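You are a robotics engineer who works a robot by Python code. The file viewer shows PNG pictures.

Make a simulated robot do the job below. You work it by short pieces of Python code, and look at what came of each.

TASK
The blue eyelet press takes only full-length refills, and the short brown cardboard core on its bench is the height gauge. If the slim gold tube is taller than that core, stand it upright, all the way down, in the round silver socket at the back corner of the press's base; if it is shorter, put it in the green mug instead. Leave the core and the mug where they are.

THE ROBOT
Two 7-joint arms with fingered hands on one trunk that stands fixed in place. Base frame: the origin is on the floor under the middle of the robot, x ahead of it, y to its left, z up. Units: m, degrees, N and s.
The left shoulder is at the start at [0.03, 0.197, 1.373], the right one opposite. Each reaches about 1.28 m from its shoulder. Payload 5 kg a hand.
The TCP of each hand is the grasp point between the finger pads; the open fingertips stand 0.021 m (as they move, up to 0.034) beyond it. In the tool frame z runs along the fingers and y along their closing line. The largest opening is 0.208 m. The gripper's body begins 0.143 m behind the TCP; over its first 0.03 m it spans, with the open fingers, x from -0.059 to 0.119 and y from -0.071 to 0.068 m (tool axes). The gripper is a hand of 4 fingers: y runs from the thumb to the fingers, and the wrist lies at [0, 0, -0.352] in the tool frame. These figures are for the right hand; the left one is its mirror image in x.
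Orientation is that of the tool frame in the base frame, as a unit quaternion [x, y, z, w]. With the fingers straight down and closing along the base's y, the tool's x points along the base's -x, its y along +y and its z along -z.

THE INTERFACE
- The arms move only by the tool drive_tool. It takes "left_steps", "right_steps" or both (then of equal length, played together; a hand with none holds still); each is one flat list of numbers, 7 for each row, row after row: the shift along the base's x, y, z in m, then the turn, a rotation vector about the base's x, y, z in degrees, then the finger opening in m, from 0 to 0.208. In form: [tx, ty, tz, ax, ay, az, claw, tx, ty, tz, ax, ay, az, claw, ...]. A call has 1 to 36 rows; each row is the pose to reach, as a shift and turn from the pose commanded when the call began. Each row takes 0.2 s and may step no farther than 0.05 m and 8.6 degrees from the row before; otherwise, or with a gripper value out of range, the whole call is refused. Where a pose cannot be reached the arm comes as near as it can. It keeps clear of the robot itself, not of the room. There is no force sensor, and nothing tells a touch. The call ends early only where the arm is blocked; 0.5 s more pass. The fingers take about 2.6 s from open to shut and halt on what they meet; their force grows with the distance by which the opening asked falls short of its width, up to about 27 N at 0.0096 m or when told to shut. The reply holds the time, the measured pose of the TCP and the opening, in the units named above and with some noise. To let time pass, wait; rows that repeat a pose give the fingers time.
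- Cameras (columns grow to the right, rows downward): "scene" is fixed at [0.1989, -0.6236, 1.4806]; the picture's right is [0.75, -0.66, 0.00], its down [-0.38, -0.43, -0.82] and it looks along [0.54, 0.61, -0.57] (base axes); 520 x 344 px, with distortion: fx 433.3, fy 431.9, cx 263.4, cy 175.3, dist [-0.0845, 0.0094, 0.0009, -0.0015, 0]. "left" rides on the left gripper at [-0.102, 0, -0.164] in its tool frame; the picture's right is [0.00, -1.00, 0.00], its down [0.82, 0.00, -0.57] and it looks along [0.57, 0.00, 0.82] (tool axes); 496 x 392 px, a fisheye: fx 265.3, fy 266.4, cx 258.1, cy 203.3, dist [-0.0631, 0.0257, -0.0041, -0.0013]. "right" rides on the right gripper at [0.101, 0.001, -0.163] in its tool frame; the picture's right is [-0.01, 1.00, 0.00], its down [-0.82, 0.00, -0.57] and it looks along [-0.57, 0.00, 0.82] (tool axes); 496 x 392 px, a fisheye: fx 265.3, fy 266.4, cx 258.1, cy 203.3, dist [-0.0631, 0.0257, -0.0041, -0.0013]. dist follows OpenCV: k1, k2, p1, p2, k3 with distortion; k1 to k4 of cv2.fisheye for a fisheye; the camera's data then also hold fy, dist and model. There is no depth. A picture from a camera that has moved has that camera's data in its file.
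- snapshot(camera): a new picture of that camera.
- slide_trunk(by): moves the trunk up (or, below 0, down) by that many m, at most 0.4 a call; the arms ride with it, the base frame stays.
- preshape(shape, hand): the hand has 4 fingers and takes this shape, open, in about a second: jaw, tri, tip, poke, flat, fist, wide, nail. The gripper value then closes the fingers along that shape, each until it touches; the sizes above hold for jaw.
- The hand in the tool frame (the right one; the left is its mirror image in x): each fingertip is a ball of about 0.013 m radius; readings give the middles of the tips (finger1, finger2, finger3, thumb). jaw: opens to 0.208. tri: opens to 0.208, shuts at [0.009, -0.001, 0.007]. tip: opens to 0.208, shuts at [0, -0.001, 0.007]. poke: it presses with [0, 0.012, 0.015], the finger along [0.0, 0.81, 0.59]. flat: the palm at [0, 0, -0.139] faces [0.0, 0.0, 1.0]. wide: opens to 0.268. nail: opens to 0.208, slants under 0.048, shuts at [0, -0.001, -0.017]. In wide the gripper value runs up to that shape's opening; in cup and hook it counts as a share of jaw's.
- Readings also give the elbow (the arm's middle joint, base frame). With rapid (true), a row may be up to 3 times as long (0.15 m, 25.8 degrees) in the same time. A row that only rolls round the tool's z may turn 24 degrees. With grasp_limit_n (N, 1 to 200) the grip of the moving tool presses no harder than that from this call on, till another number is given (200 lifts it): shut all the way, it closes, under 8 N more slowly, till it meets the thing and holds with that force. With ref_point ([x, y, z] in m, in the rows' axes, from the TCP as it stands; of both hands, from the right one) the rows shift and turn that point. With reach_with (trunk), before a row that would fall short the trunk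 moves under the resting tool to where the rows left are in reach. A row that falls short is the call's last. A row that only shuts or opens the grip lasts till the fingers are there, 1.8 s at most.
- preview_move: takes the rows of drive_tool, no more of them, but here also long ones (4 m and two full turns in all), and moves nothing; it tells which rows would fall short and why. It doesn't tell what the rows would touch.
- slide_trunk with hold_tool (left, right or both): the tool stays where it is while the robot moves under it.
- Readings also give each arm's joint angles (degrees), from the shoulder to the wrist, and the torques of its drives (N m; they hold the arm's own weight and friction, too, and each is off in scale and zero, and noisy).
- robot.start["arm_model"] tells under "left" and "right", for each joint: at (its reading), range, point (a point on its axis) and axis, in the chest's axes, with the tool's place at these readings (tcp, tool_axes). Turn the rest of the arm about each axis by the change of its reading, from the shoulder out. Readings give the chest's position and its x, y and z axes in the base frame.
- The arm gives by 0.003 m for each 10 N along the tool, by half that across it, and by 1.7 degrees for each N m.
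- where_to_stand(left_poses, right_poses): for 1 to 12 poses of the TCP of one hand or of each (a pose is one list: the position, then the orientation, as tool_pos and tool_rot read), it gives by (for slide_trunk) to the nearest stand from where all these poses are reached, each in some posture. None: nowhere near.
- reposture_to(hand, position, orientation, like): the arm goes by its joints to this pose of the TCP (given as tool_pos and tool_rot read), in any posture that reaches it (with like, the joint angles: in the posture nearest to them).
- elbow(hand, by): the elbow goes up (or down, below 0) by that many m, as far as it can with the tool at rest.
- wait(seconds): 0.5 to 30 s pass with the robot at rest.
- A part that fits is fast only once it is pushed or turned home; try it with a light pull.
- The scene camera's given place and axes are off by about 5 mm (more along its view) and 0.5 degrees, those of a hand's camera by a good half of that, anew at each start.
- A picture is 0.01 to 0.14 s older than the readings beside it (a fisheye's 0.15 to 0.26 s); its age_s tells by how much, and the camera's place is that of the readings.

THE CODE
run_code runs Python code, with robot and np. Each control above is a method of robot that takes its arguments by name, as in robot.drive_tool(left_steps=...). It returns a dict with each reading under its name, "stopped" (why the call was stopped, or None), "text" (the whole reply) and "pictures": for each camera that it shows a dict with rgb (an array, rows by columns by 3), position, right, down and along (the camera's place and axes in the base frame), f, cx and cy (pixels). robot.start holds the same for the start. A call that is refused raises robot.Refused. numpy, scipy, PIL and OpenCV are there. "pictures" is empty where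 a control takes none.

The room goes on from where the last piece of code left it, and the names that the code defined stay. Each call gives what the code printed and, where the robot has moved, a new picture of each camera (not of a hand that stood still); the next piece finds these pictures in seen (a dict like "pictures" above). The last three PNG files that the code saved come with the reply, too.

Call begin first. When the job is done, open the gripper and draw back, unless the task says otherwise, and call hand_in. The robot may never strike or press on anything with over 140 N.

Request:
begin()

```text
The code runs in /workdir/runs/start0.
clock: 0.0
left_tool_pos: [0.7094, 0.0883, 1.0571]
left_tool_rot: [0.001, 1.0, 0.001, -0.001]
left_grip_width: 0.2079
left_shape: jaw
left_fingertips: [[-0.0369, 0.1167, 0.0083], [-0.0006, 0.117, 0.0081], [0.0367, 0.1169, 0.0077], [-0.0001, -0.1196, 0.0057]]
left_joint angles: [-20.4, 45.4, -15.3, 95.4, -13.0, 44.0, 108.8]
left_joint torques: [-17.79, -49.37, 1.39, -9.59, 0.44, 0.14, 0.35]
left_elbow: [0.3799, 0.193, 1.6991]
right_tool_pos: [0.5741, -0.4504, 1.1238]
right_tool_rot: [0.0, 1.0, 0.001, -0.001]
right_grip_width: 0.2081
right_shape: jaw
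right_fingertips: [[0.0368, 0.1163, 0.0092], [-0.0002, 0.1167, 0.0084], [-0.0369, 0.1162, 0.0084], [0.0002, -0.1193, 0.0054]]
right_joint angles: [18.8, 20.2, -1.8, 109.2, -25.5, 46.1, -93.3]
right_joint torques: [-13.67, -40.22, 1.82, -18.8, 0.44, 0.62, 0.27]
right_elbow: [0.2236, -0.4097, 1.7571]
trunk travel left (down, up): [-0.225, 0.265]
chest position: [0.005, -0.0026, 1.3709]
chest axes: [[1.0, -0.0004, -0.0039], [0.0004, 1.0, 0.0012], [0.0039, -0.0012, 1.0]]
at 0 s; pictures: scene, right, left
```

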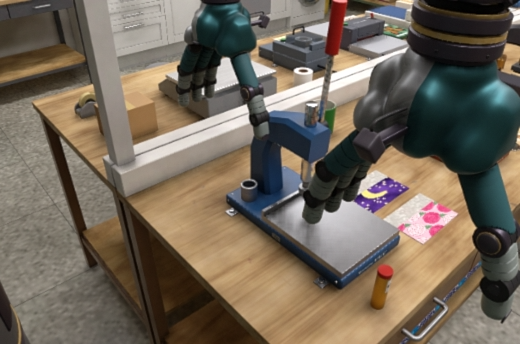

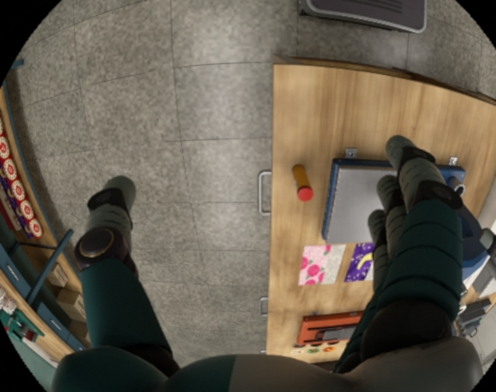

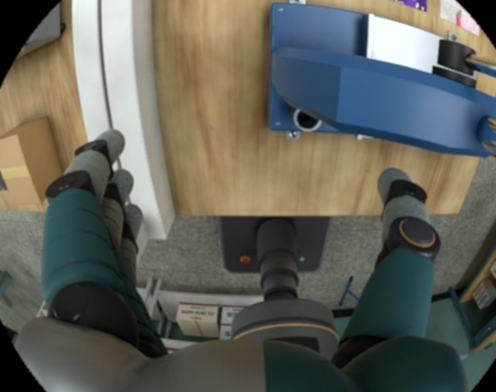

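```python
import cv2, numpy as np
from PIL import Image
print(robot.start.keys())
for k,p in robot.start['pictures'].items():
    print(k,{a:(b if a!='rgb' else b.shape) for a,b in p.items()})
def save(p,name,s=3,box=None):
    im=p['rgb'] if isinstance(p,dict) else p
    if box is not None:
        im=im[box[1]:box[3],box[0]:box[2]]
    im=cv2.resize(np.asarray(im,dtype=np.uint8),None,fx=s,fy=s,interpolation=cv2.INTER_CUBIC)
    Image.fromarray(im).save(name+'.png')
for k,p in robot.start['pictures'].items(): save(p,k)
print(robot.start['arm_model'])
```

```text
dict_keys(['stopped', 'text', 'clock', 'left_tool_pos', 'left_tool_rot', 'left_grip_width', 'left_shape', 'left_fingertips', 'left_joint angles', 'left_joint torques', 'left_elbow', 'right_tool_pos', 'right_tool_rot', 'right_grip_width', 'right_shape', 'right_fingertips', 'right_joint angles', 'right_joint torques', 'right_elbow', 'trunk travel left (down, up)', 'chest position', 'chest axes', 'pictures', 'arm_model'])
scene {'position': array([ 0.1989, -0.6236,  1.4806]), 'right': array([ 0.75  , -0.6615,  0.    ]), 'down': array([-0.3786, -0.4292, -0.82  ]), 'along': array([ 0.5424,  0.615 , -0.5723]), 'f': 433.3, 'cx': 263.4, 'cy': 175.3, 'fy': 431.9, 'dist': array([-0.0845,  0.0094,  0.0009, -0.0015,  0.    ]), 'model': 'radial', 'age_s': 0.034, 'rgb': (344, 520, 3)}
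right {'position': array([ 0.472 , -0.4494,  1.2871]), 'right': array([4.5e-03, 1.0e+00, 8.0e-04]), 'down': array([ 0.8206, -0.0042,  0.5716]), 'along': array([ 0.5716, -0.0019, -0.8205]), 'f': 265.3, 'cx': 258.1, 'cy': 203.3, 'fy': 266.4, 'dist': array([-0.0631,  0.0257, -0.0041, -0.0013]), 'model': 'fisheye', 'age_s': 0.239, 'rgb': (392, 496, 3)}
left {'position': array([0.8118, 0.0888, 1.2207]), 'right': array([ 4.3e-03, -1.0e+00, -6.0e-04]), 'down': array([-0.8202, -0.0038,  0.5721]), 'along': array([-0.5721, -0.0019, -0.8202]), 'f': 265.3, 'cx': 258.1, 'cy': 203.3, 'fy': 266.4, 'dist': array([-0.0631,  0.0257, -0.0041, -0.0013]), 'model': 'fisheye', 'age_s': 0.252, 'rgb': (392, 496, 3)}
{'left': {'at': [-20.36, 45.45, -15.28, 95.44, -12.97, 43.99, 108.82], 'range': [[-129.0, 129.0], [-84.0, 118.0], [-147.0, 147.0], [2.0, 147.0], [-164.0, 164.0], [-115.0, 115.0], [-172.0, 172.0]], 'point': [[0.0253, 0.1373, -0.1656], [0.0246, 0.1986, 0.0016], [0.1201, 0.1998, 0.1087], [0.3742, 0.193, 0.3309], [0.4993, 0.1606, 0.2593], [0.6982, 0.0929, 0.0448], [0.6987, 0.0927, -0.0252]], 'axis': [[-0.0037, 0.3441, 0.939], [0.3492, 0.8803, -0.3212], [-0.6652, -0.0086, -0.7466], [0.1629, 0.9742, -0.1563], [-0.6624, 0.2254, 0.7145], [0.3228, 0.9465, 0.0007], [-0.0069, 0.0016, 1.0]], 'slides': [False, False, False, False, False, False, False], 'tcp': [0.7007, 0.0923, -0.3074], 'tool_axes': [[-1.0, 0.0003, -0.0069], [0.0003, 1.0, -0.0016], [0.0069, -0.0016, -1.0]]}, 'right': {'at': [18.81, 20.19, -1.78, 109.2, -25.5, 46.13, -93.35], 'range': [[-129.0, 129.0], [-84.0, 118.0], [-147.0, 147.0], [2.0, 147.0], [-164.0, 164.0], [-115.0, 115.0], [-172.0, 172.0]], 'point': [[0.0253, -0.1343, -0.1652], [0.0246, -0.1952, 0.0021], [0.071, -0.2562, 0.1234], [0.2172, -0.407, 0.3878], [0.3452, -0.4332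, 0.3188], [0.5627, -0.4462, 0.1122], [0.5632, -0.4463, 0.0422]], 'axis': [[0.0037, 0.3417, -0.9398], [0.3211, 0.8896, 0.3248], [0.3233, -0.4253, 0.8453], [0.3487, 0.884, 0.3114], [0.7244, -0.0434, -0.688], [0.0587, 0.9983, -0.0011], [0.0068, -0.0015, -1.0]], 'slides': [False, False, False, False, False, False, False], 'tcp': [0.5651, -0.4467, -0.24], 'tool_axes': [[-1.0, 0.0003, -0.0068], [0.0004, 1.0, -0.0015], [0.0068, -0.0015, -1.0]]}}
at 0 s; pictures: scene.png, right.png, left.png
```

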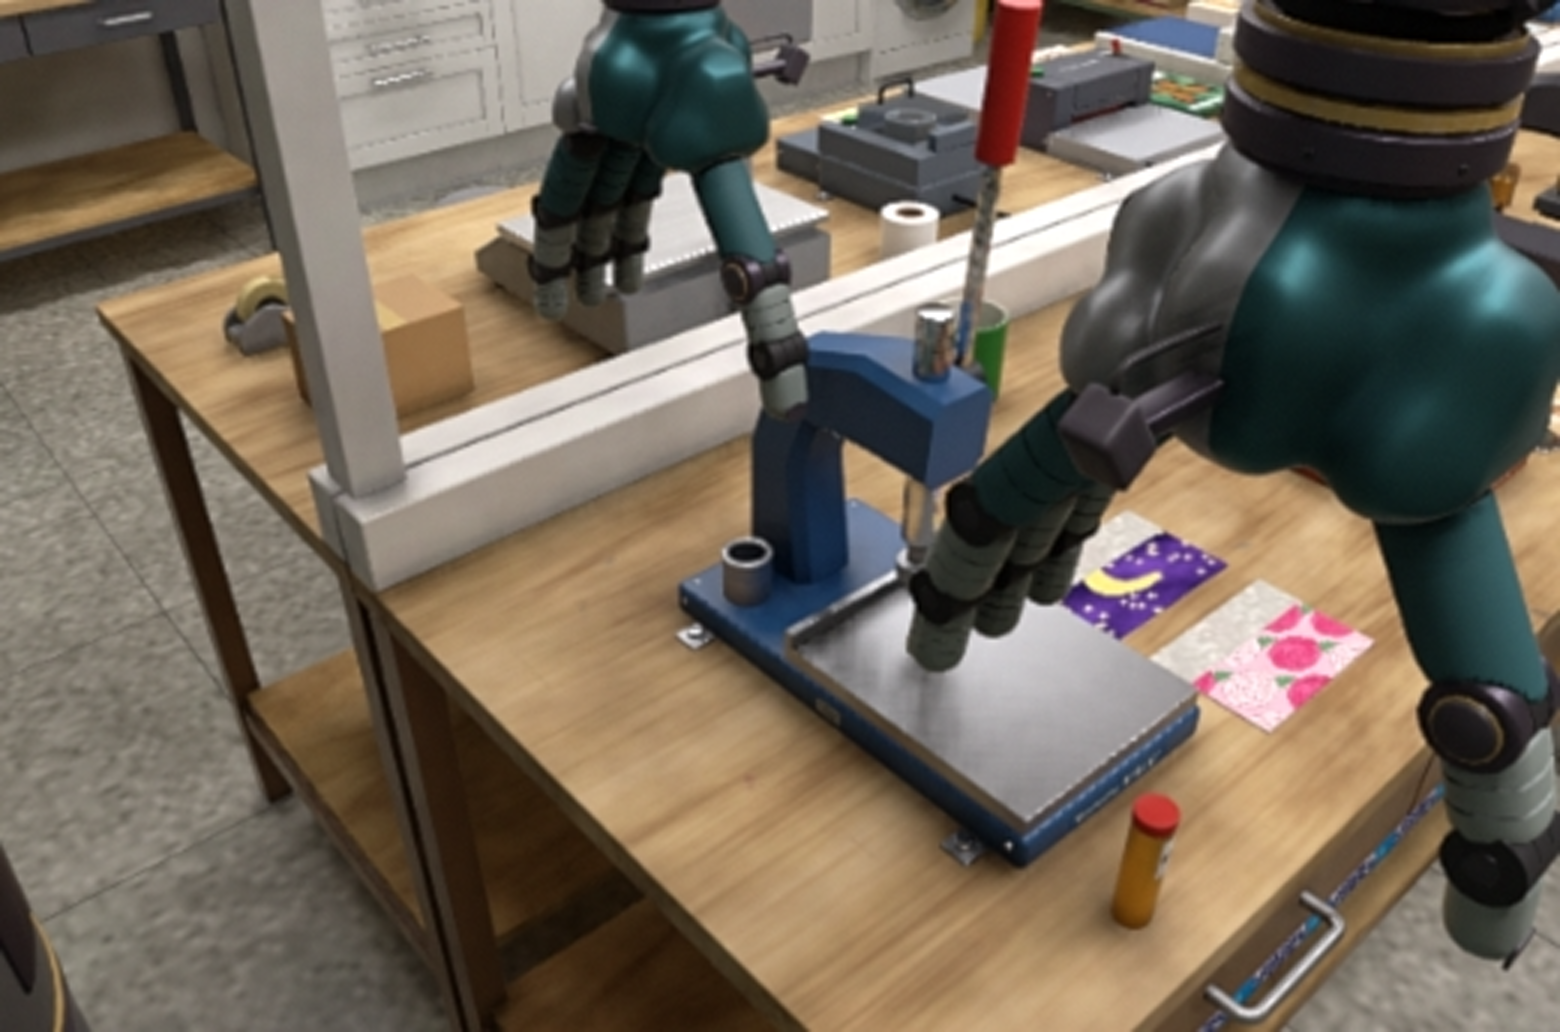

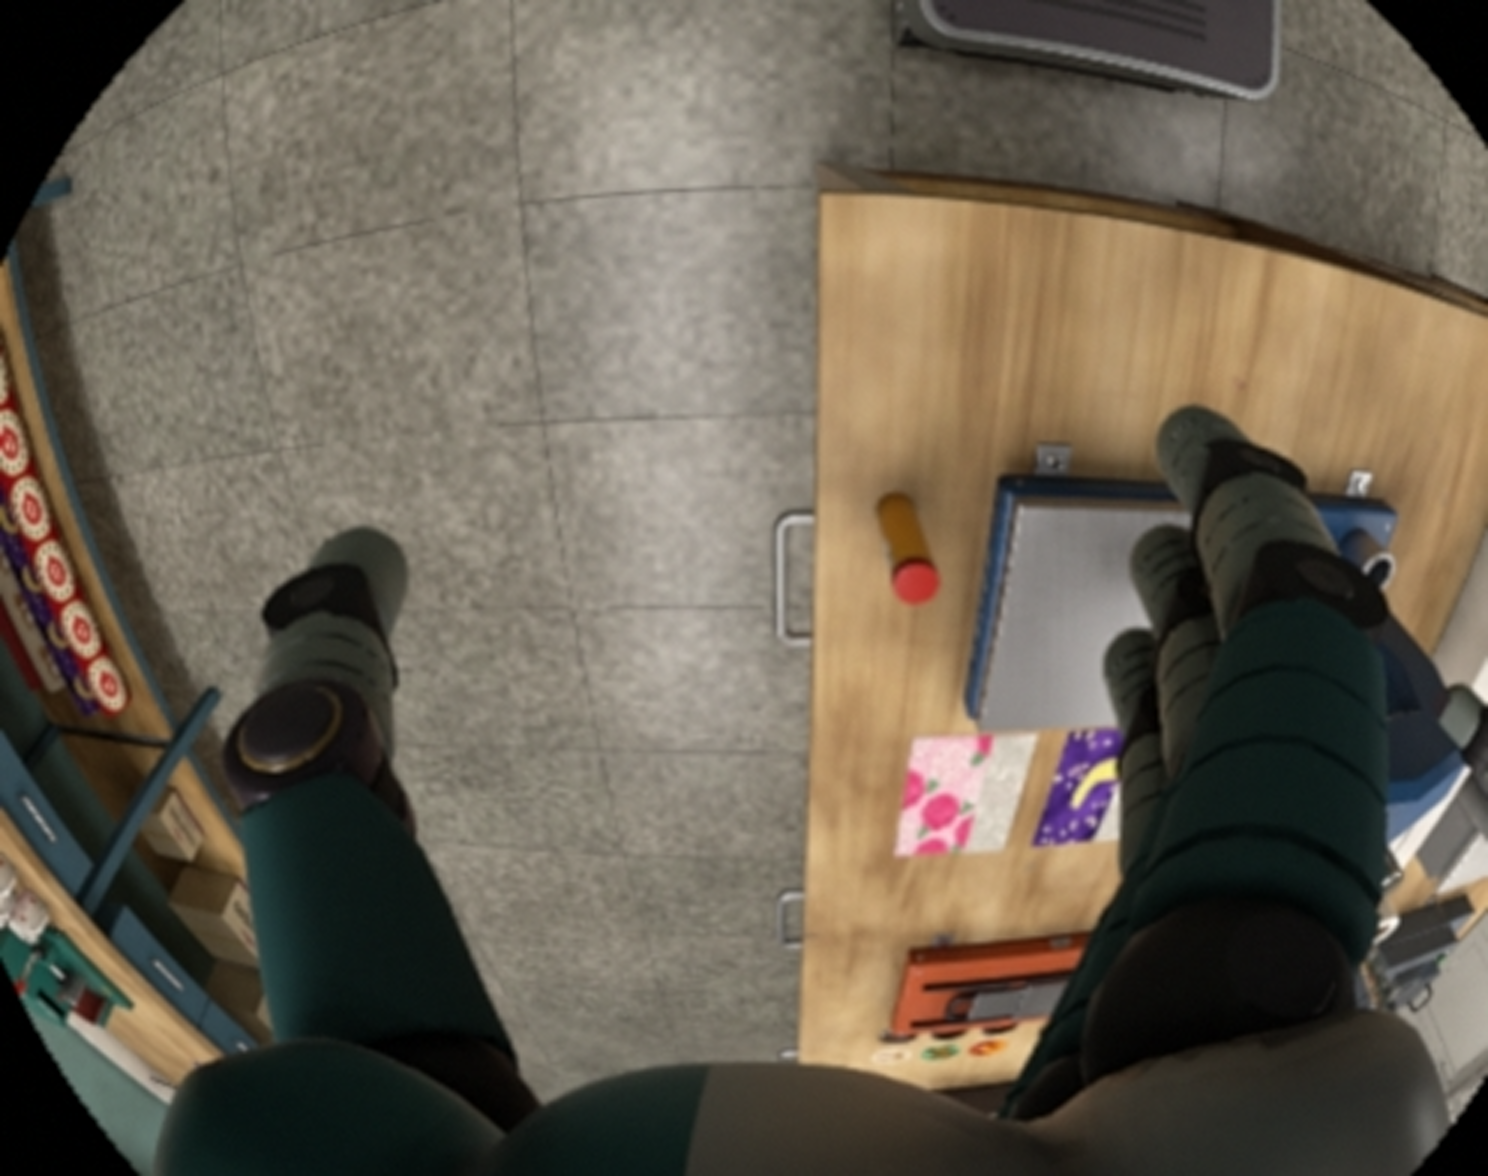

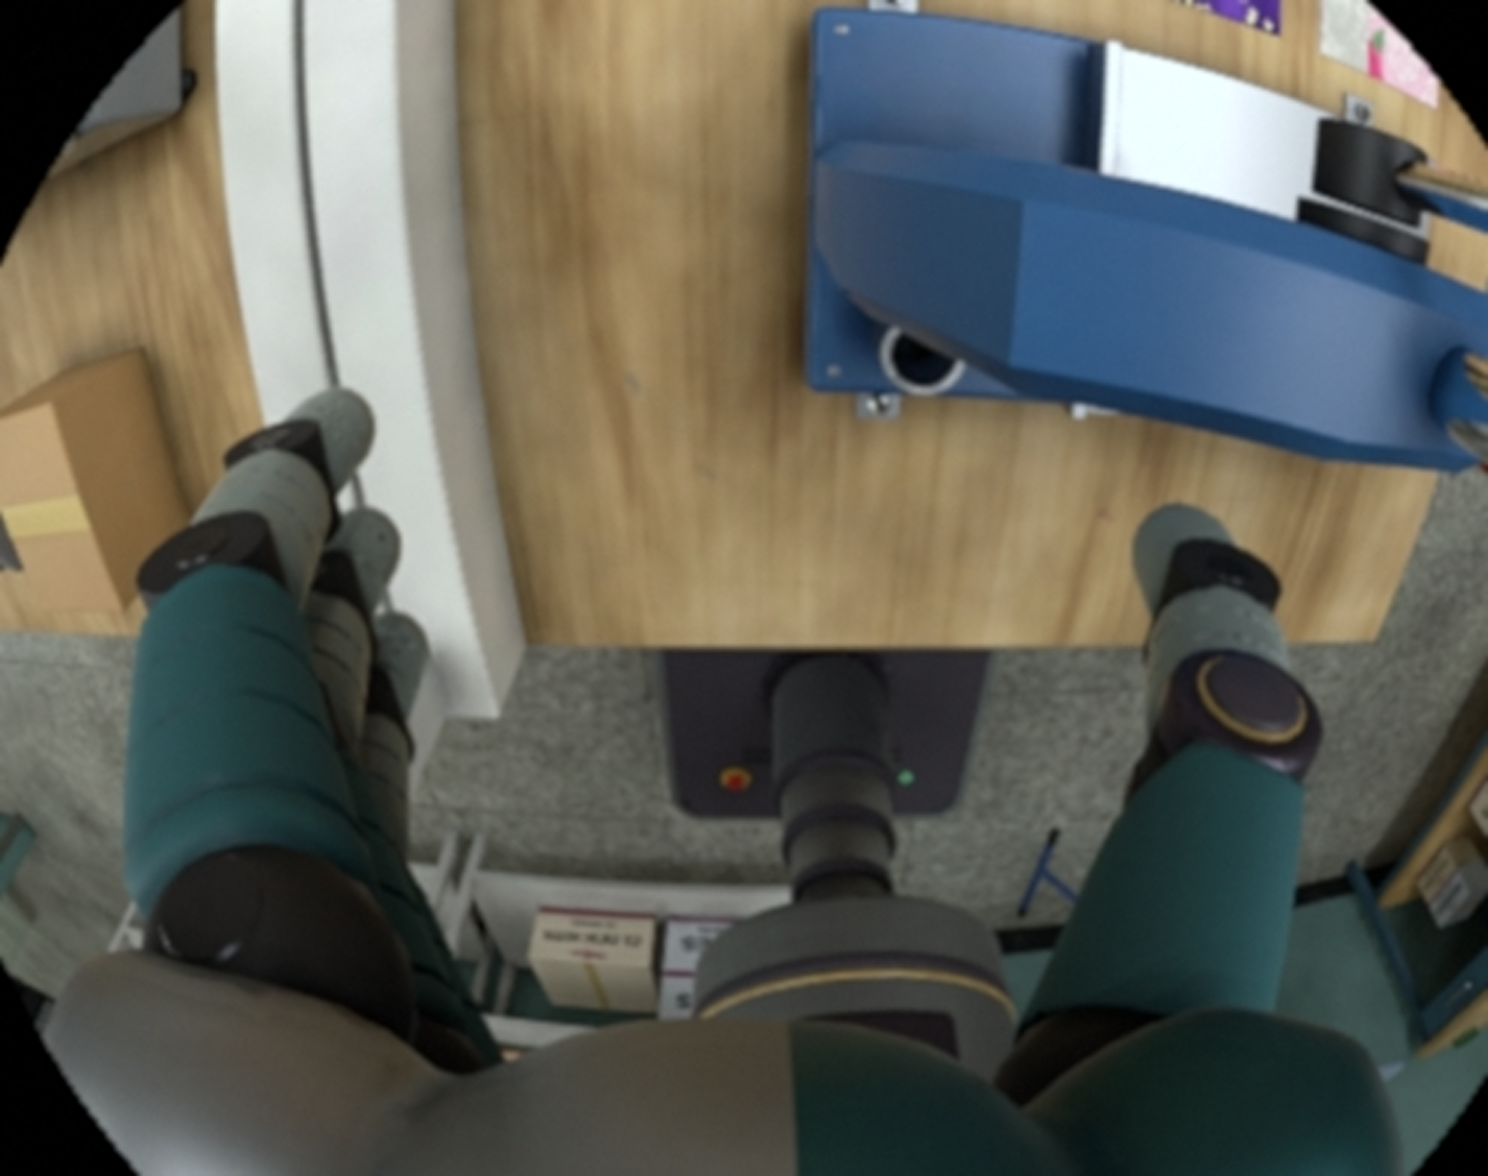

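```python
from scipy.spatial.transform import Rotation as Rot
def Kof(p): return np.array([[p['f'],0,p['cx']],[0,p['fy'],p['cy']],[0,0,1.]])
def Rof(p):
    M=np.array([p['right'],p['down'],p['along']]).T
    U,S,V=np.linalg.svd(M); return U@V
def ray(p,uv):
    a=np.array(uv,float).reshape(1,1,2)
    if p['model']=='fisheye': n=cv2.fisheye.undistortPoints(a,Kof(p),np.array(p['dist'],float))
    else: n=cv2.undistortPoints(a,Kof(p),np.array(p['dist'],float))
    d=Rof(p)@np.array([n[0,0,0],n[0,0,1],1.]); return np.array(p['position'],float),d/np.linalg.norm(d)
def proj(p,X):
    X=np.atleast_2d(np.array(X,float)); c=(X-p['position'])@Rof(p)
    if p['model']=='fisheye':
        r=np.hypot(c[:,0],c[:,1])+1e-12; th=np.arctan2(r,c[:,2]); k=p['dist']
        td=th*(1+k[0]*th**2+k[1]*th**4+k[2]*th**6+k[3]*th**8)
        return np.stack([p['f']*td*c[:,0]/r+p['cx'],p['fy']*td*c[:,1]/r+p['cy']],1)
    uv,_=cv2.projectPoints(c.reshape(-1,1,3),np.zeros(3),np.zeros(3),Kof(p),np.array(p['dist'],float)); return uv.reshape(-1,2)
def onz(p,uv,z):
    o,d=ray(p,uv); return o+d*(z-o[2])/d[2]
def tri(*obs):
    A=np.zeros((3,3));b=np.zeros(3);rs=[ray(p,uv) for p,uv in obs]
    for o,d in rs:
        M=np.eye(3)-np.outer(d,d);A+=M;b+=M@o
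    X=np.linalg.solve(A,b)
    return X.round(4),[round(float(np.linalg.norm(np.cross(X-o,d))),4) for o,d in rs]
def u3(x,y,s=3,box=(0,0)): return ((x+.5)/s-.5+box[0],(y+.5)/s-.5+box[1])
P0=robot.start['pictures'];S0,R0,L0=P0['scene'],P0['right'],P0['left']
print('socket top',tri((S0,u3(747,552)),(L0,u3(923,353))))
print('cap',tri((S0,u3(1156,811)),(R0,u3(916,582))))
print('tube base',tri((S0,u3(1132,914)),(R0,u3(896,510))))
print('bracket',tri((S0,u3(963,848)),(R0,u3(1053,460))))
print('bracket2',tri((S0,u3(694,634)),(R0,u3(1359,483)),(L0,u3(878,405))))
print('pink corner',tri((S0,u3(1270,731)),(R0,u3(912,738))))
print('pink corner2',tri((S0,u3(1374,640)),(R0,u3(895,856))))
```

```text
socket top (array([0.7167, 0.0207, 0.8805]), [0.0032, 0.0032])
cap (array([ 0.7267, -0.3645,  0.8897]), [0.0018, 0.0018])
tube base (array([ 0.7346, -0.3617,  0.7818]), [0.0019, 0.0019])
bracket (array([ 0.691 , -0.2482,  0.7835]), [0.0014, 0.0014])
bracket2 (array([0.6705, 0.03  , 0.8174]), [0.0015, 0.0048, 0.0058])
pink corner (array([ 0.9509, -0.3305,  0.7902]), [0.0026, 0.0026])
pink corner2 (array([ 1.1114, -0.3307,  0.795 ]), [0.0043, 0.0043])
at 0 s; pictures: none, as the robot has not moved
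```

```python
state={}
def upd(r):
    for k,v in r.items():
        if k not in('pictures','text'): state[k]=v
    return r
upd(robot.start)
cmd={h:dict(p=np.array(robot.start[h+'_tool_pos'],float),R=Rot.from_quat(robot.start[h+'_tool_rot']),g=0.208) for h in('left','right')}
def rows_to(h,p=None,R=None,g=None,step=0.04,astep=7,n=None):
    c=cmd[h]; p=c['p'] if p is None else np.array(p,float); R=c['R'] if R is None else R; g=c['g'] if g is None else g
    d=p-c['p']; rv=(R*c['R'].inv()).as_rotvec(degrees=True)
    if n is None: n=max(1,int(np.ceil(max(np.linalg.norm(d)/step,np.linalg.norm(rv)/astep))))
    out=[]
    for i in range(1,n+1): out+=list(d*i/n)+list(rv*i/n)+[g]
    return [float(x) for x in out],p,R,g
def show(h):
    print(h,'pos',state[h+'_tool_pos'],'rot',state[h+'_tool_rot'],'w',state[h+'_grip_width'],'q',state[h+'_joint angles'],'elbow',state[h+'_elbow'])
def go(h,p=None,R=None,g=None,step=0.04,astep=7,n=None,hold=0,**kw):
    rows,p,R,g=rows_to(h,p,R,g,step,astep,n)
    rows=rows+rows[-7:]*hold
    r=upd(robot.drive_tool(**{h+'_steps':rows},**kw))
    if r['stopped']:
        print('STOPPED',r['stopped'],r['text'])
        cmd[h].update(p=np.array(r[h+'_tool_pos']),R=Rot.from_quat(r[h+'_tool_rot']),g=g)
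    else: cmd[h].update(p=p,R=R,g=g)
    show(h); return r
def prev(h,p=None,R=None,g=None):
    rows,*_=rows_to(h,p,R,g); r=robot.preview_move(**{h+'_steps':rows}); print(r['text']); return r
prev('left',cmd['left']['p']+[0,0.05,0.3])
prev('right',cmd['right']['p']+[0.1,-0.05,0.25])
r=go('left',cmd['left']['p']+[0,0.05,0.3])
r=go('right',cmd['right']['p']+[0.1,-0.05,0.25])
print(r['text'])
```

```text
every row is in reach
left fingertips at the last pose, as now bent (base frame): [[0.745, 0.258, 1.35], [0.708, 0.258, 1.35], [0.671, 0.258, 1.35], [0.708, 0.021, 1.352]]
every row is in reach
right fingertips at the last pose, as now bent (base frame): [[0.636, -0.382, 1.367], [0.673, -0.382, 1.367], [0.71, -0.382, 1.367], [0.673, -0.617, 1.37]]
left pos [0.7056, 0.1414, 1.3591] rot [0.001, 1.0, 0.002, 0.0] w 0.2079 q [-25.6, 28.1, -16.8, 81.6, -12.4, 75.2, 103.9] elbow [0.2691, 0.2419, 1.7833]
right pos [0.674, -0.5013, 1.3736] rot [0.0, 1.0, 0.001, -0.001] w 0.2081 q [15.5, 21.2, 1.9, 73.0, -20.3, 81.3, -101.4] elbow [0.2366, -0.3951, 1.7597]
clock: 5.5
left_tool_pos: [0.7058, 0.141, 1.3586]
left_tool_rot: [0.001, 1.0, 0.002, -0.001]
left_grip_width: 0.2079
left_shape: jaw
left_fingertips: [[-0.0369, 0.1167, 0.0083], [-0.0006, 0.117, 0.0081], [0.0367, 0.1169, 0.0077], [-0.0001, -0.1196, 0.0057]]
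left_joint angles: [-25.6, 28.2, -16.8, 81.5, -12.3, 75.3, 104.0]
left_joint torques: [-16.12, -41.04, 3.68, -13.6, 0.17, 0.02, 0.52]
left_elbow: [0.2719, 0.2407, 1.7861]
right_tool_pos: [0.674, -0.5013, 1.3736]
right_tool_rot: [0.0, 1.0, 0.001, -0.001]
right_grip_width: 0.2081
right_shape: jaw
right_fingertips: [[0.0368, 0.1163, 0.0092], [-0.0002, 0.1167, 0.0084], [-0.0369, 0.1162, 0.0084], [0.0002, -0.1193, 0.0054]]
right_joint angles: [15.5, 21.2, 1.9, 73.0, -20.3, 81.3, -101.4]
right_joint torques: [-15.53, -43.47, 2.43, -23.49, 0.5, 0.56, 0.16]
right_elbow: [0.2366, -0.3951, 1.7597]
right joints allow a turn about the tool's z of: [320.0, -70.0]
trunk travel left (down, up): [-0.225, 0.265]
chest position: [0.0049, -0.0024, 1.371]
chest axes: [[1.0, 0.0, -0.0038], [0.0, 1.0, 0.0011], [0.0038, -0.0011, 1.0]]
at 6 s; pictures: scene, right, left
```

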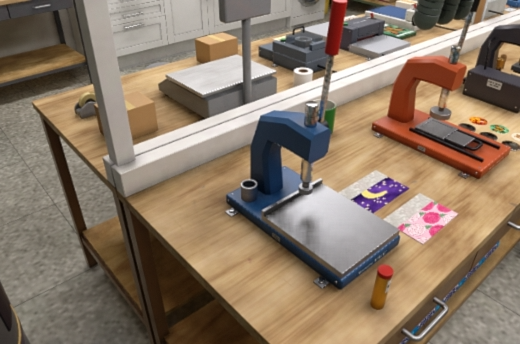

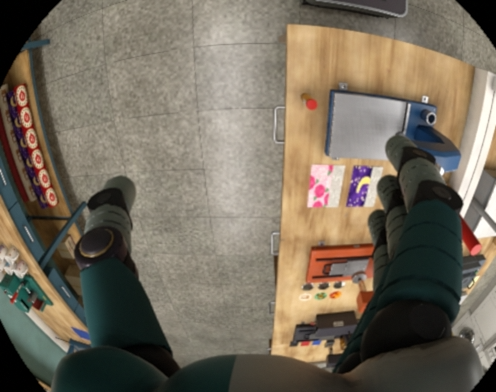

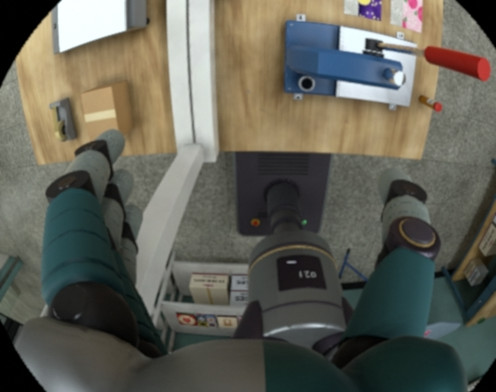

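```python
P1=dict(seen)
save(P1['scene'],'a',4,(150,0,520,344)); save(P1['right'],'b',4,(250,0,496,392)); save(P1['left'],'c',4,(150,0,496,250))
```

```text
at 6 s; pictures: a.png, b.png, c.png
```

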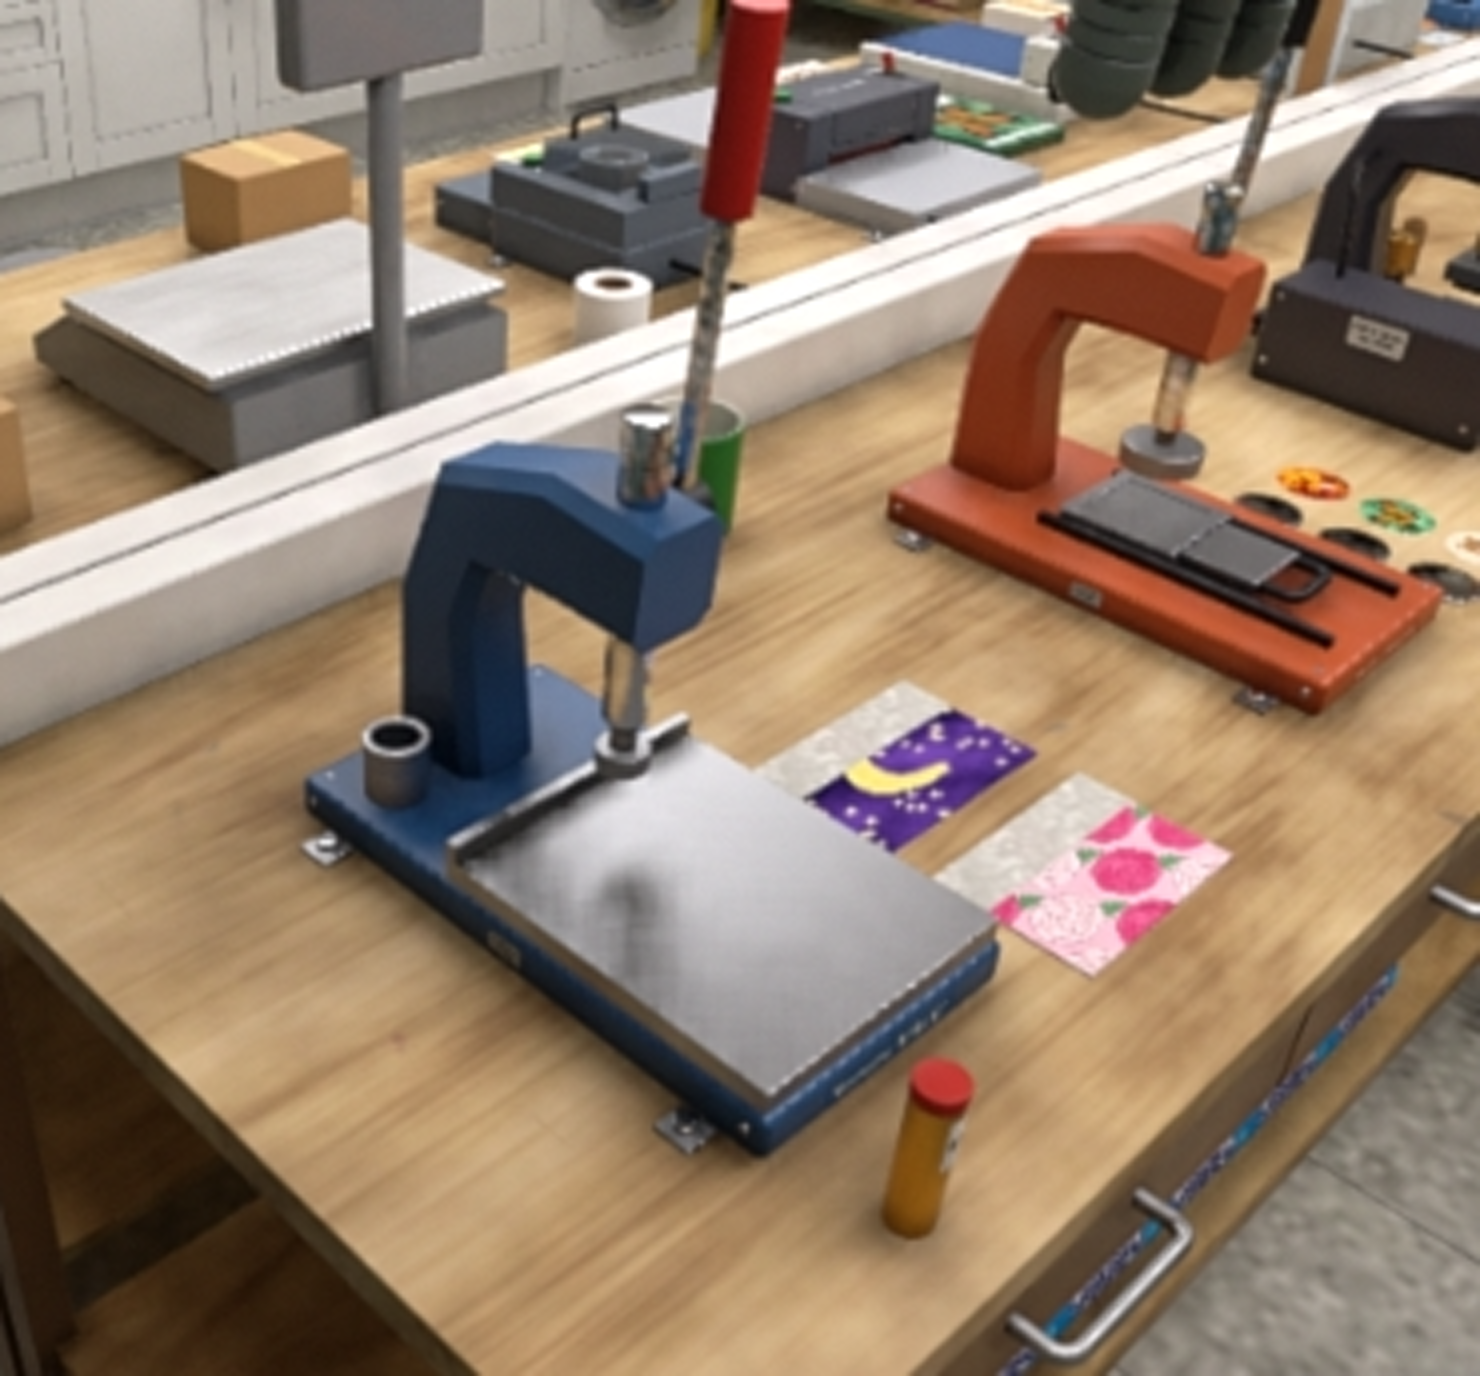

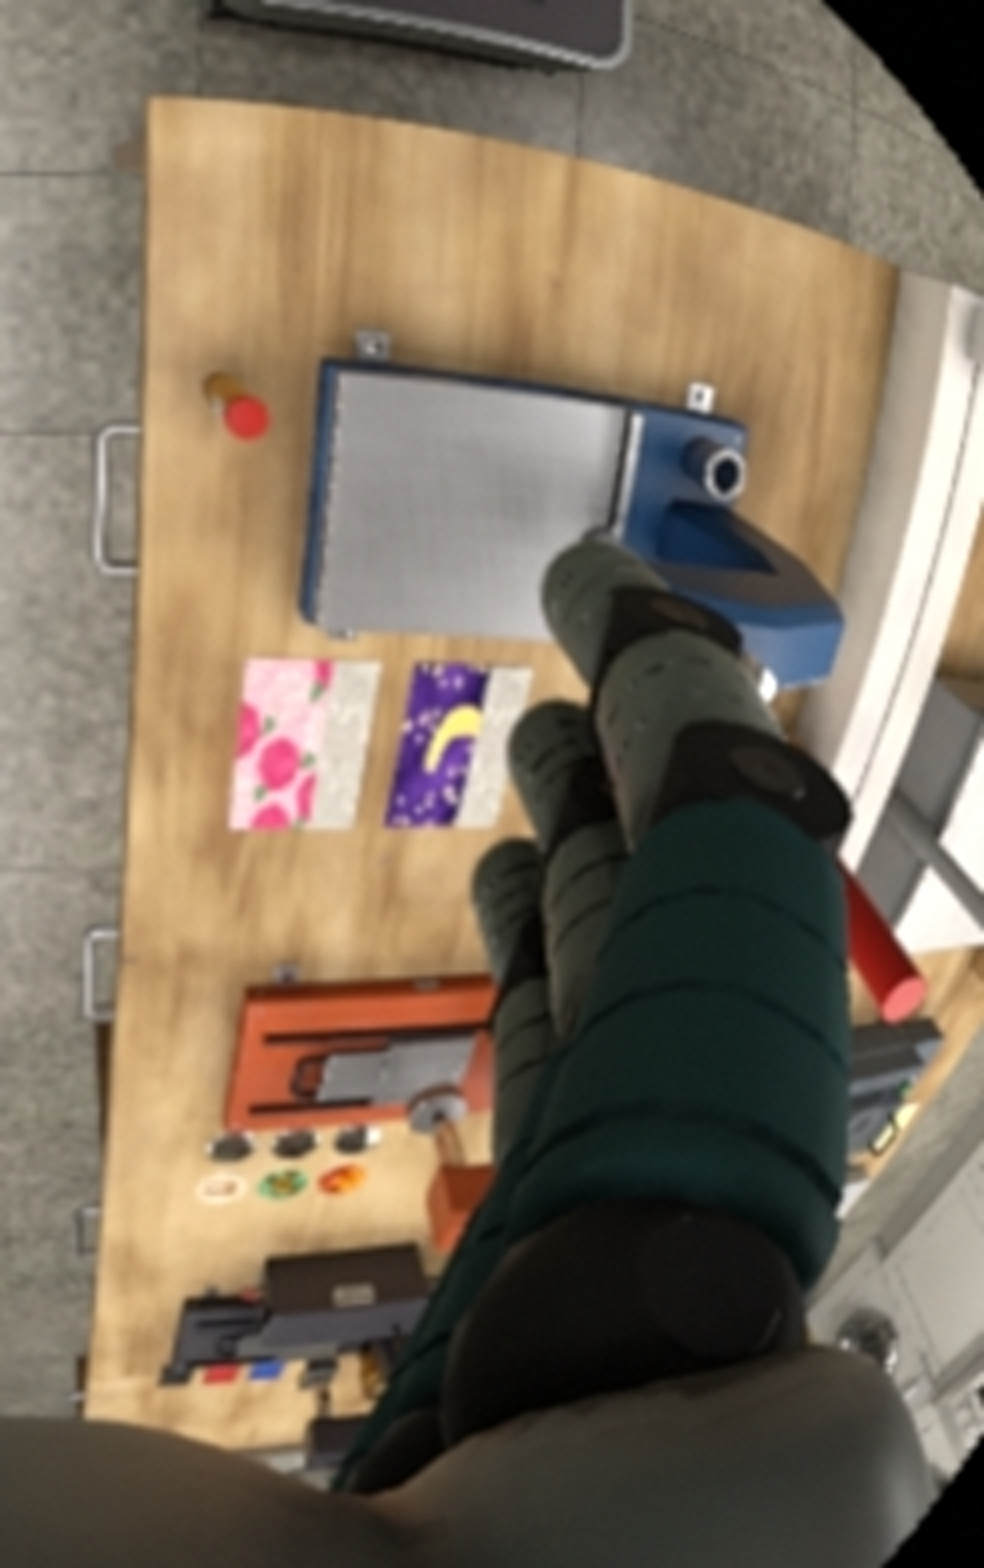

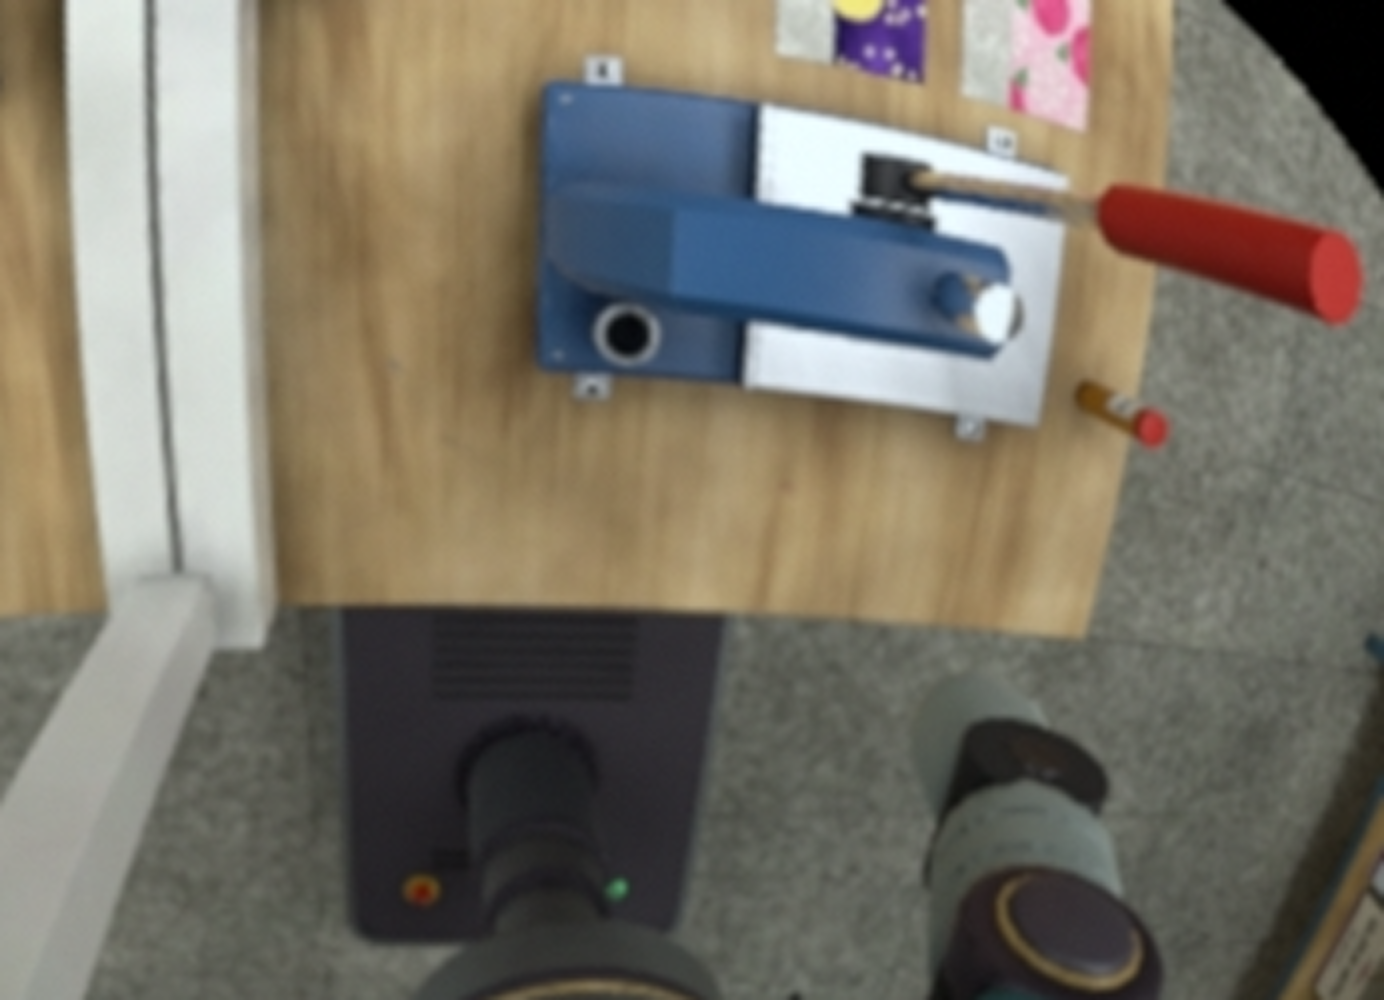

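```python
S1,R1,L1=P1['scene'],P1['right'],P1['left']
a=lambda x,y:u3(x,y,4,(150,0)); b=lambda x,y:u3(x,y,4,(250,0)); c=lambda x,y:u3(x,y,4,(150,0))
print('socket top',tri((S1,a(396,735)),(R1,b(724,470)),(L1,c(627,333)),(L0,u3(923,353))))
print('cap',tri((S1,a(942,1080)),(R1,b(247,417)),(L1,c(1152,428)),(R0,u3(916,582))))
print('lever top',tri((S1,a(760,2)),(R1,b(903,997)),(L1,c(1337,277))))
print('ram top',tri((S1,a(647,413)),(L1,c(995,313))))
print('bracket',tri((S1,a(685,1130)),(R1,b(372,345)),(L1,c(970,428))))
print('bracket2',tri((S1,a(326,850)),(R1,b(700,397)),(L1,c(592,388))))
print('pink',tri((S1,a(1093,975)),(R1,b(246,659)),(L1,c(1088,130))))
print('post base', tri((S0,u3(352,498)),(L1,c(215,650))), onz(S0,u3(352,498),0.87), onz(S0,u3(405,482),0.87))
print('table corner',tri((R1,b(149,97)),(L1,c(1086,637))))
print('mug',onz(S1,a(700,530),0.79))
save(L1,'a',3)
```

```text
socket top (array([0.7161, 0.0209, 0.8788]), [0.0041, 0.0044, 0.0048, 0.0027])
cap (array([ 0.713 , -0.3686,  0.905 ]), [0.0011, 0.0036, 0.0078, 0.0045])
lever top (array([ 0.8339, -0.1076,  1.3018]), [0.0022, 0.0025, 0.0043])
ram top (array([ 0.7804, -0.0996,  1.1106]), [0.0051, 0.0051])
bracket (array([ 0.6694, -0.2616,  0.813 ]), [0.0015, 0.0073, 0.0086])
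bracket2 (array([0.6695, 0.0305, 0.8132]), [0.0023, 0.0063, 0.0084])
pink (array([ 0.9238, -0.3382,  0.8123]), [0.001, 0.0051, 0.005])
post base (array([0.5078, 0.2819, 0.8962]), [0.0066, 0.0066]) [0.5246984  0.31367391 0.87      ] [0.57115186 0.3061351  0.87      ]
table corner (array([ 0.5025, -0.4222,  0.8106]), [0.0061, 0.0061])
mug [1.16662887 0.17155211 0.79      ]
at 6 s; pictures: a.png
```

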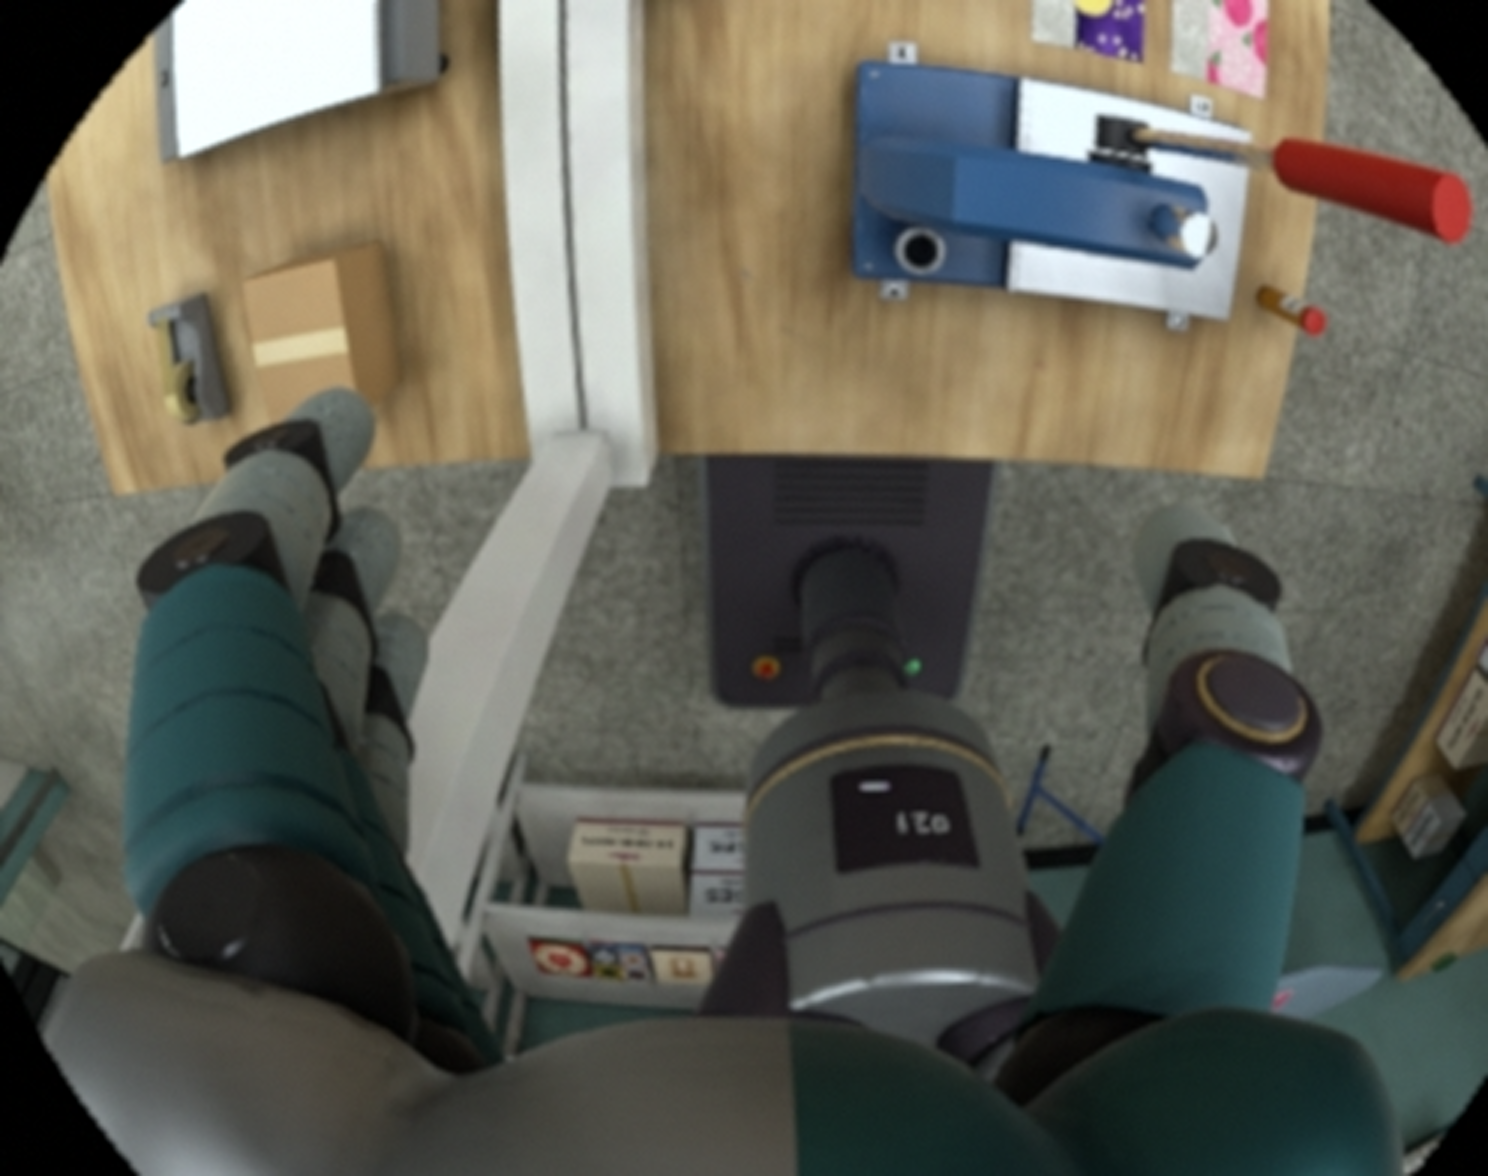

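```python
Rd=Rot.from_quat([0,1,0,0])
Rl=Rot.from_euler('y',-45,degrees=True)*Rd
w=np.array([0.72,0.11,1.68]); p=w+Rl.apply([0,0,0.352]); print(p)
prev('left',p,Rl)
r=go('left',p,Rl)
robot.wait(seconds=0.6)
L2=robot.snapshot(camera='left')['pictures']['left']; save(L2,'a',3)
```

```text
[0.96890159 0.11       1.43109841]
every row is in reach
left fingertips at the last pose, as now bent (base frame): [[0.999, 0.229, 1.452], [0.973, 0.229, 1.426], [0.947, 0.229, 1.4], [0.972, -0.008, 1.428]]
left pos [0.9678, 0.1121, 1.432] rot [0.001, 0.926, -0.003, 0.377] w 0.2079 q [-29.6, 32.3, -22.1, 80.3, -25.8, 30.5, 114.5] elbow [0.2895, 0.2085, 1.7739]
at 8 s; pictures: scene, left, a.png
```

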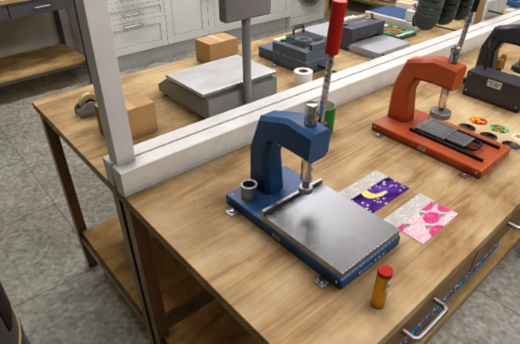

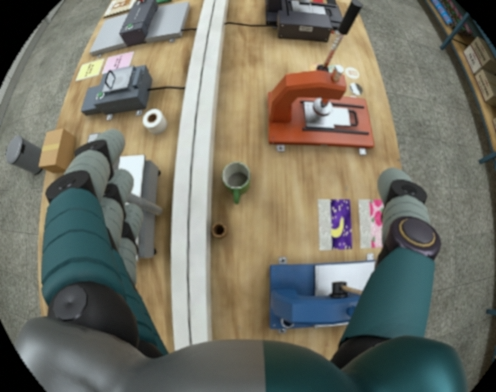

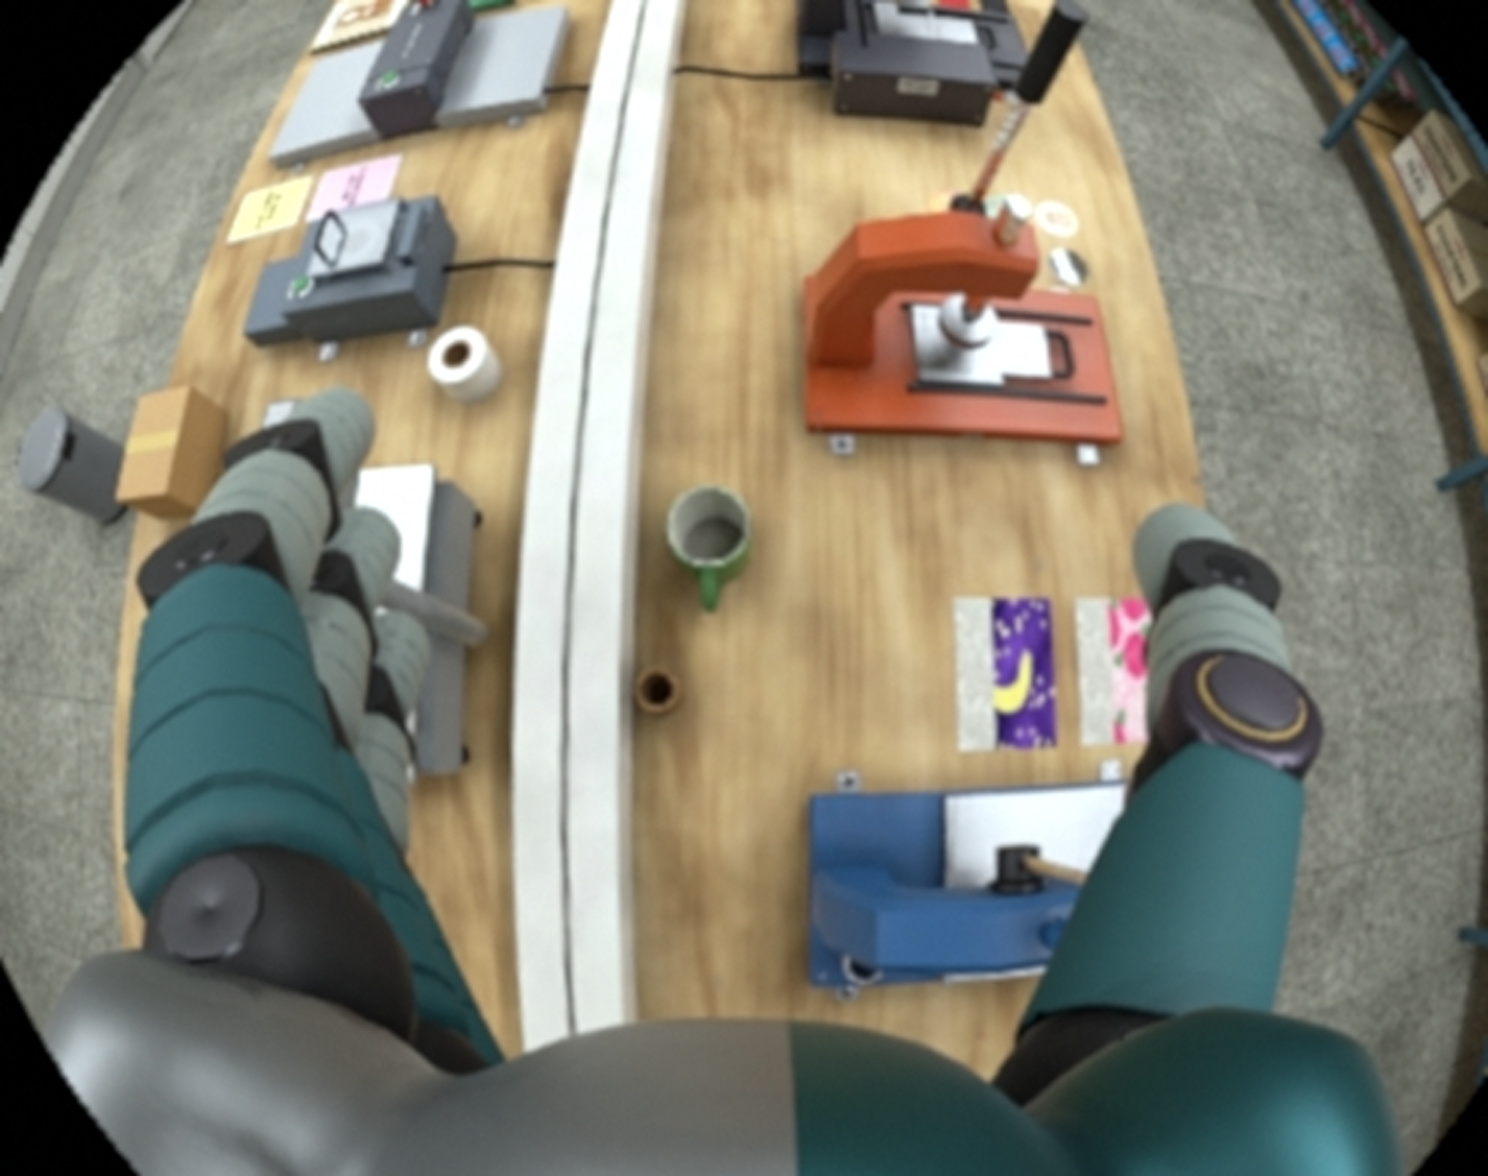

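```python
print('core',onz(L2,u3(657,691),0.89),'mug',onz(L2,u3(708,526),0.91),'rail edge',onz(L2,u3(632,691),0.81),onz(L2,u3(620,691),0.89))
Rz=lambda a:Rot.from_euler('z',a,degrees=True)
r=go('left',[0.74,0.11,1.40],Rd)
prev('left',None,Rz(-90)*Rd)
r=go('left',None,Rz(-90)*Rd,astep=8)
r=go('left',None,Rz(-179)*Rd,astep=8)
def snap(cam,t=0.6):
    if t: robot.wait(seconds=t)
    return robot.snapshot(camera=cam)['pictures'][cam]
L3=snap('left'); save(L3,'a',3)
```

```text
core [0.98027771 0.21700247 0.89      ] mug [1.13194492 0.17008941 0.91      ] rail edge [0.98588048 0.25475785 0.81      ] [0.97978061 0.25219922 0.89      ]
left pos [0.739, 0.1119, 1.4015] rot [0.0, 1.0, -0.003, 0.0] w 0.2079 q [-25.1, 32.8, -14.4, 69.4, -11.6, 82.9, 104.6] elbow [0.2994, 0.2171, 1.7682]
every row is in reach
left fingertips at the last pose, as now bent (base frame): [[0.855, 0.076, 1.393], [0.855, 0.113, 1.393], [0.855, 0.15, 1.393], [0.618, 0.112, 1.395]]
left pos [0.7374, 0.1126, 1.4018] rot [0.708, 0.706, -0.001, 0.001] w 0.2079 q [-15.1, 32.0, 2.5, 69.8, -20.4, 84.5, 20.2] elbow [0.312, 0.2556, 1.7584]
left pos [0.7379, 0.1119, 1.4019] rot [1.0, 0.006, -0.002, -0.002] w 0.2079 q [-4.8, 33.5, 20.1, 69.3, -29.5, 87.7, -63.2] elbow [0.326, 0.2891, 1.7388]
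at 17 s; pictures: scene, left, a.png
```

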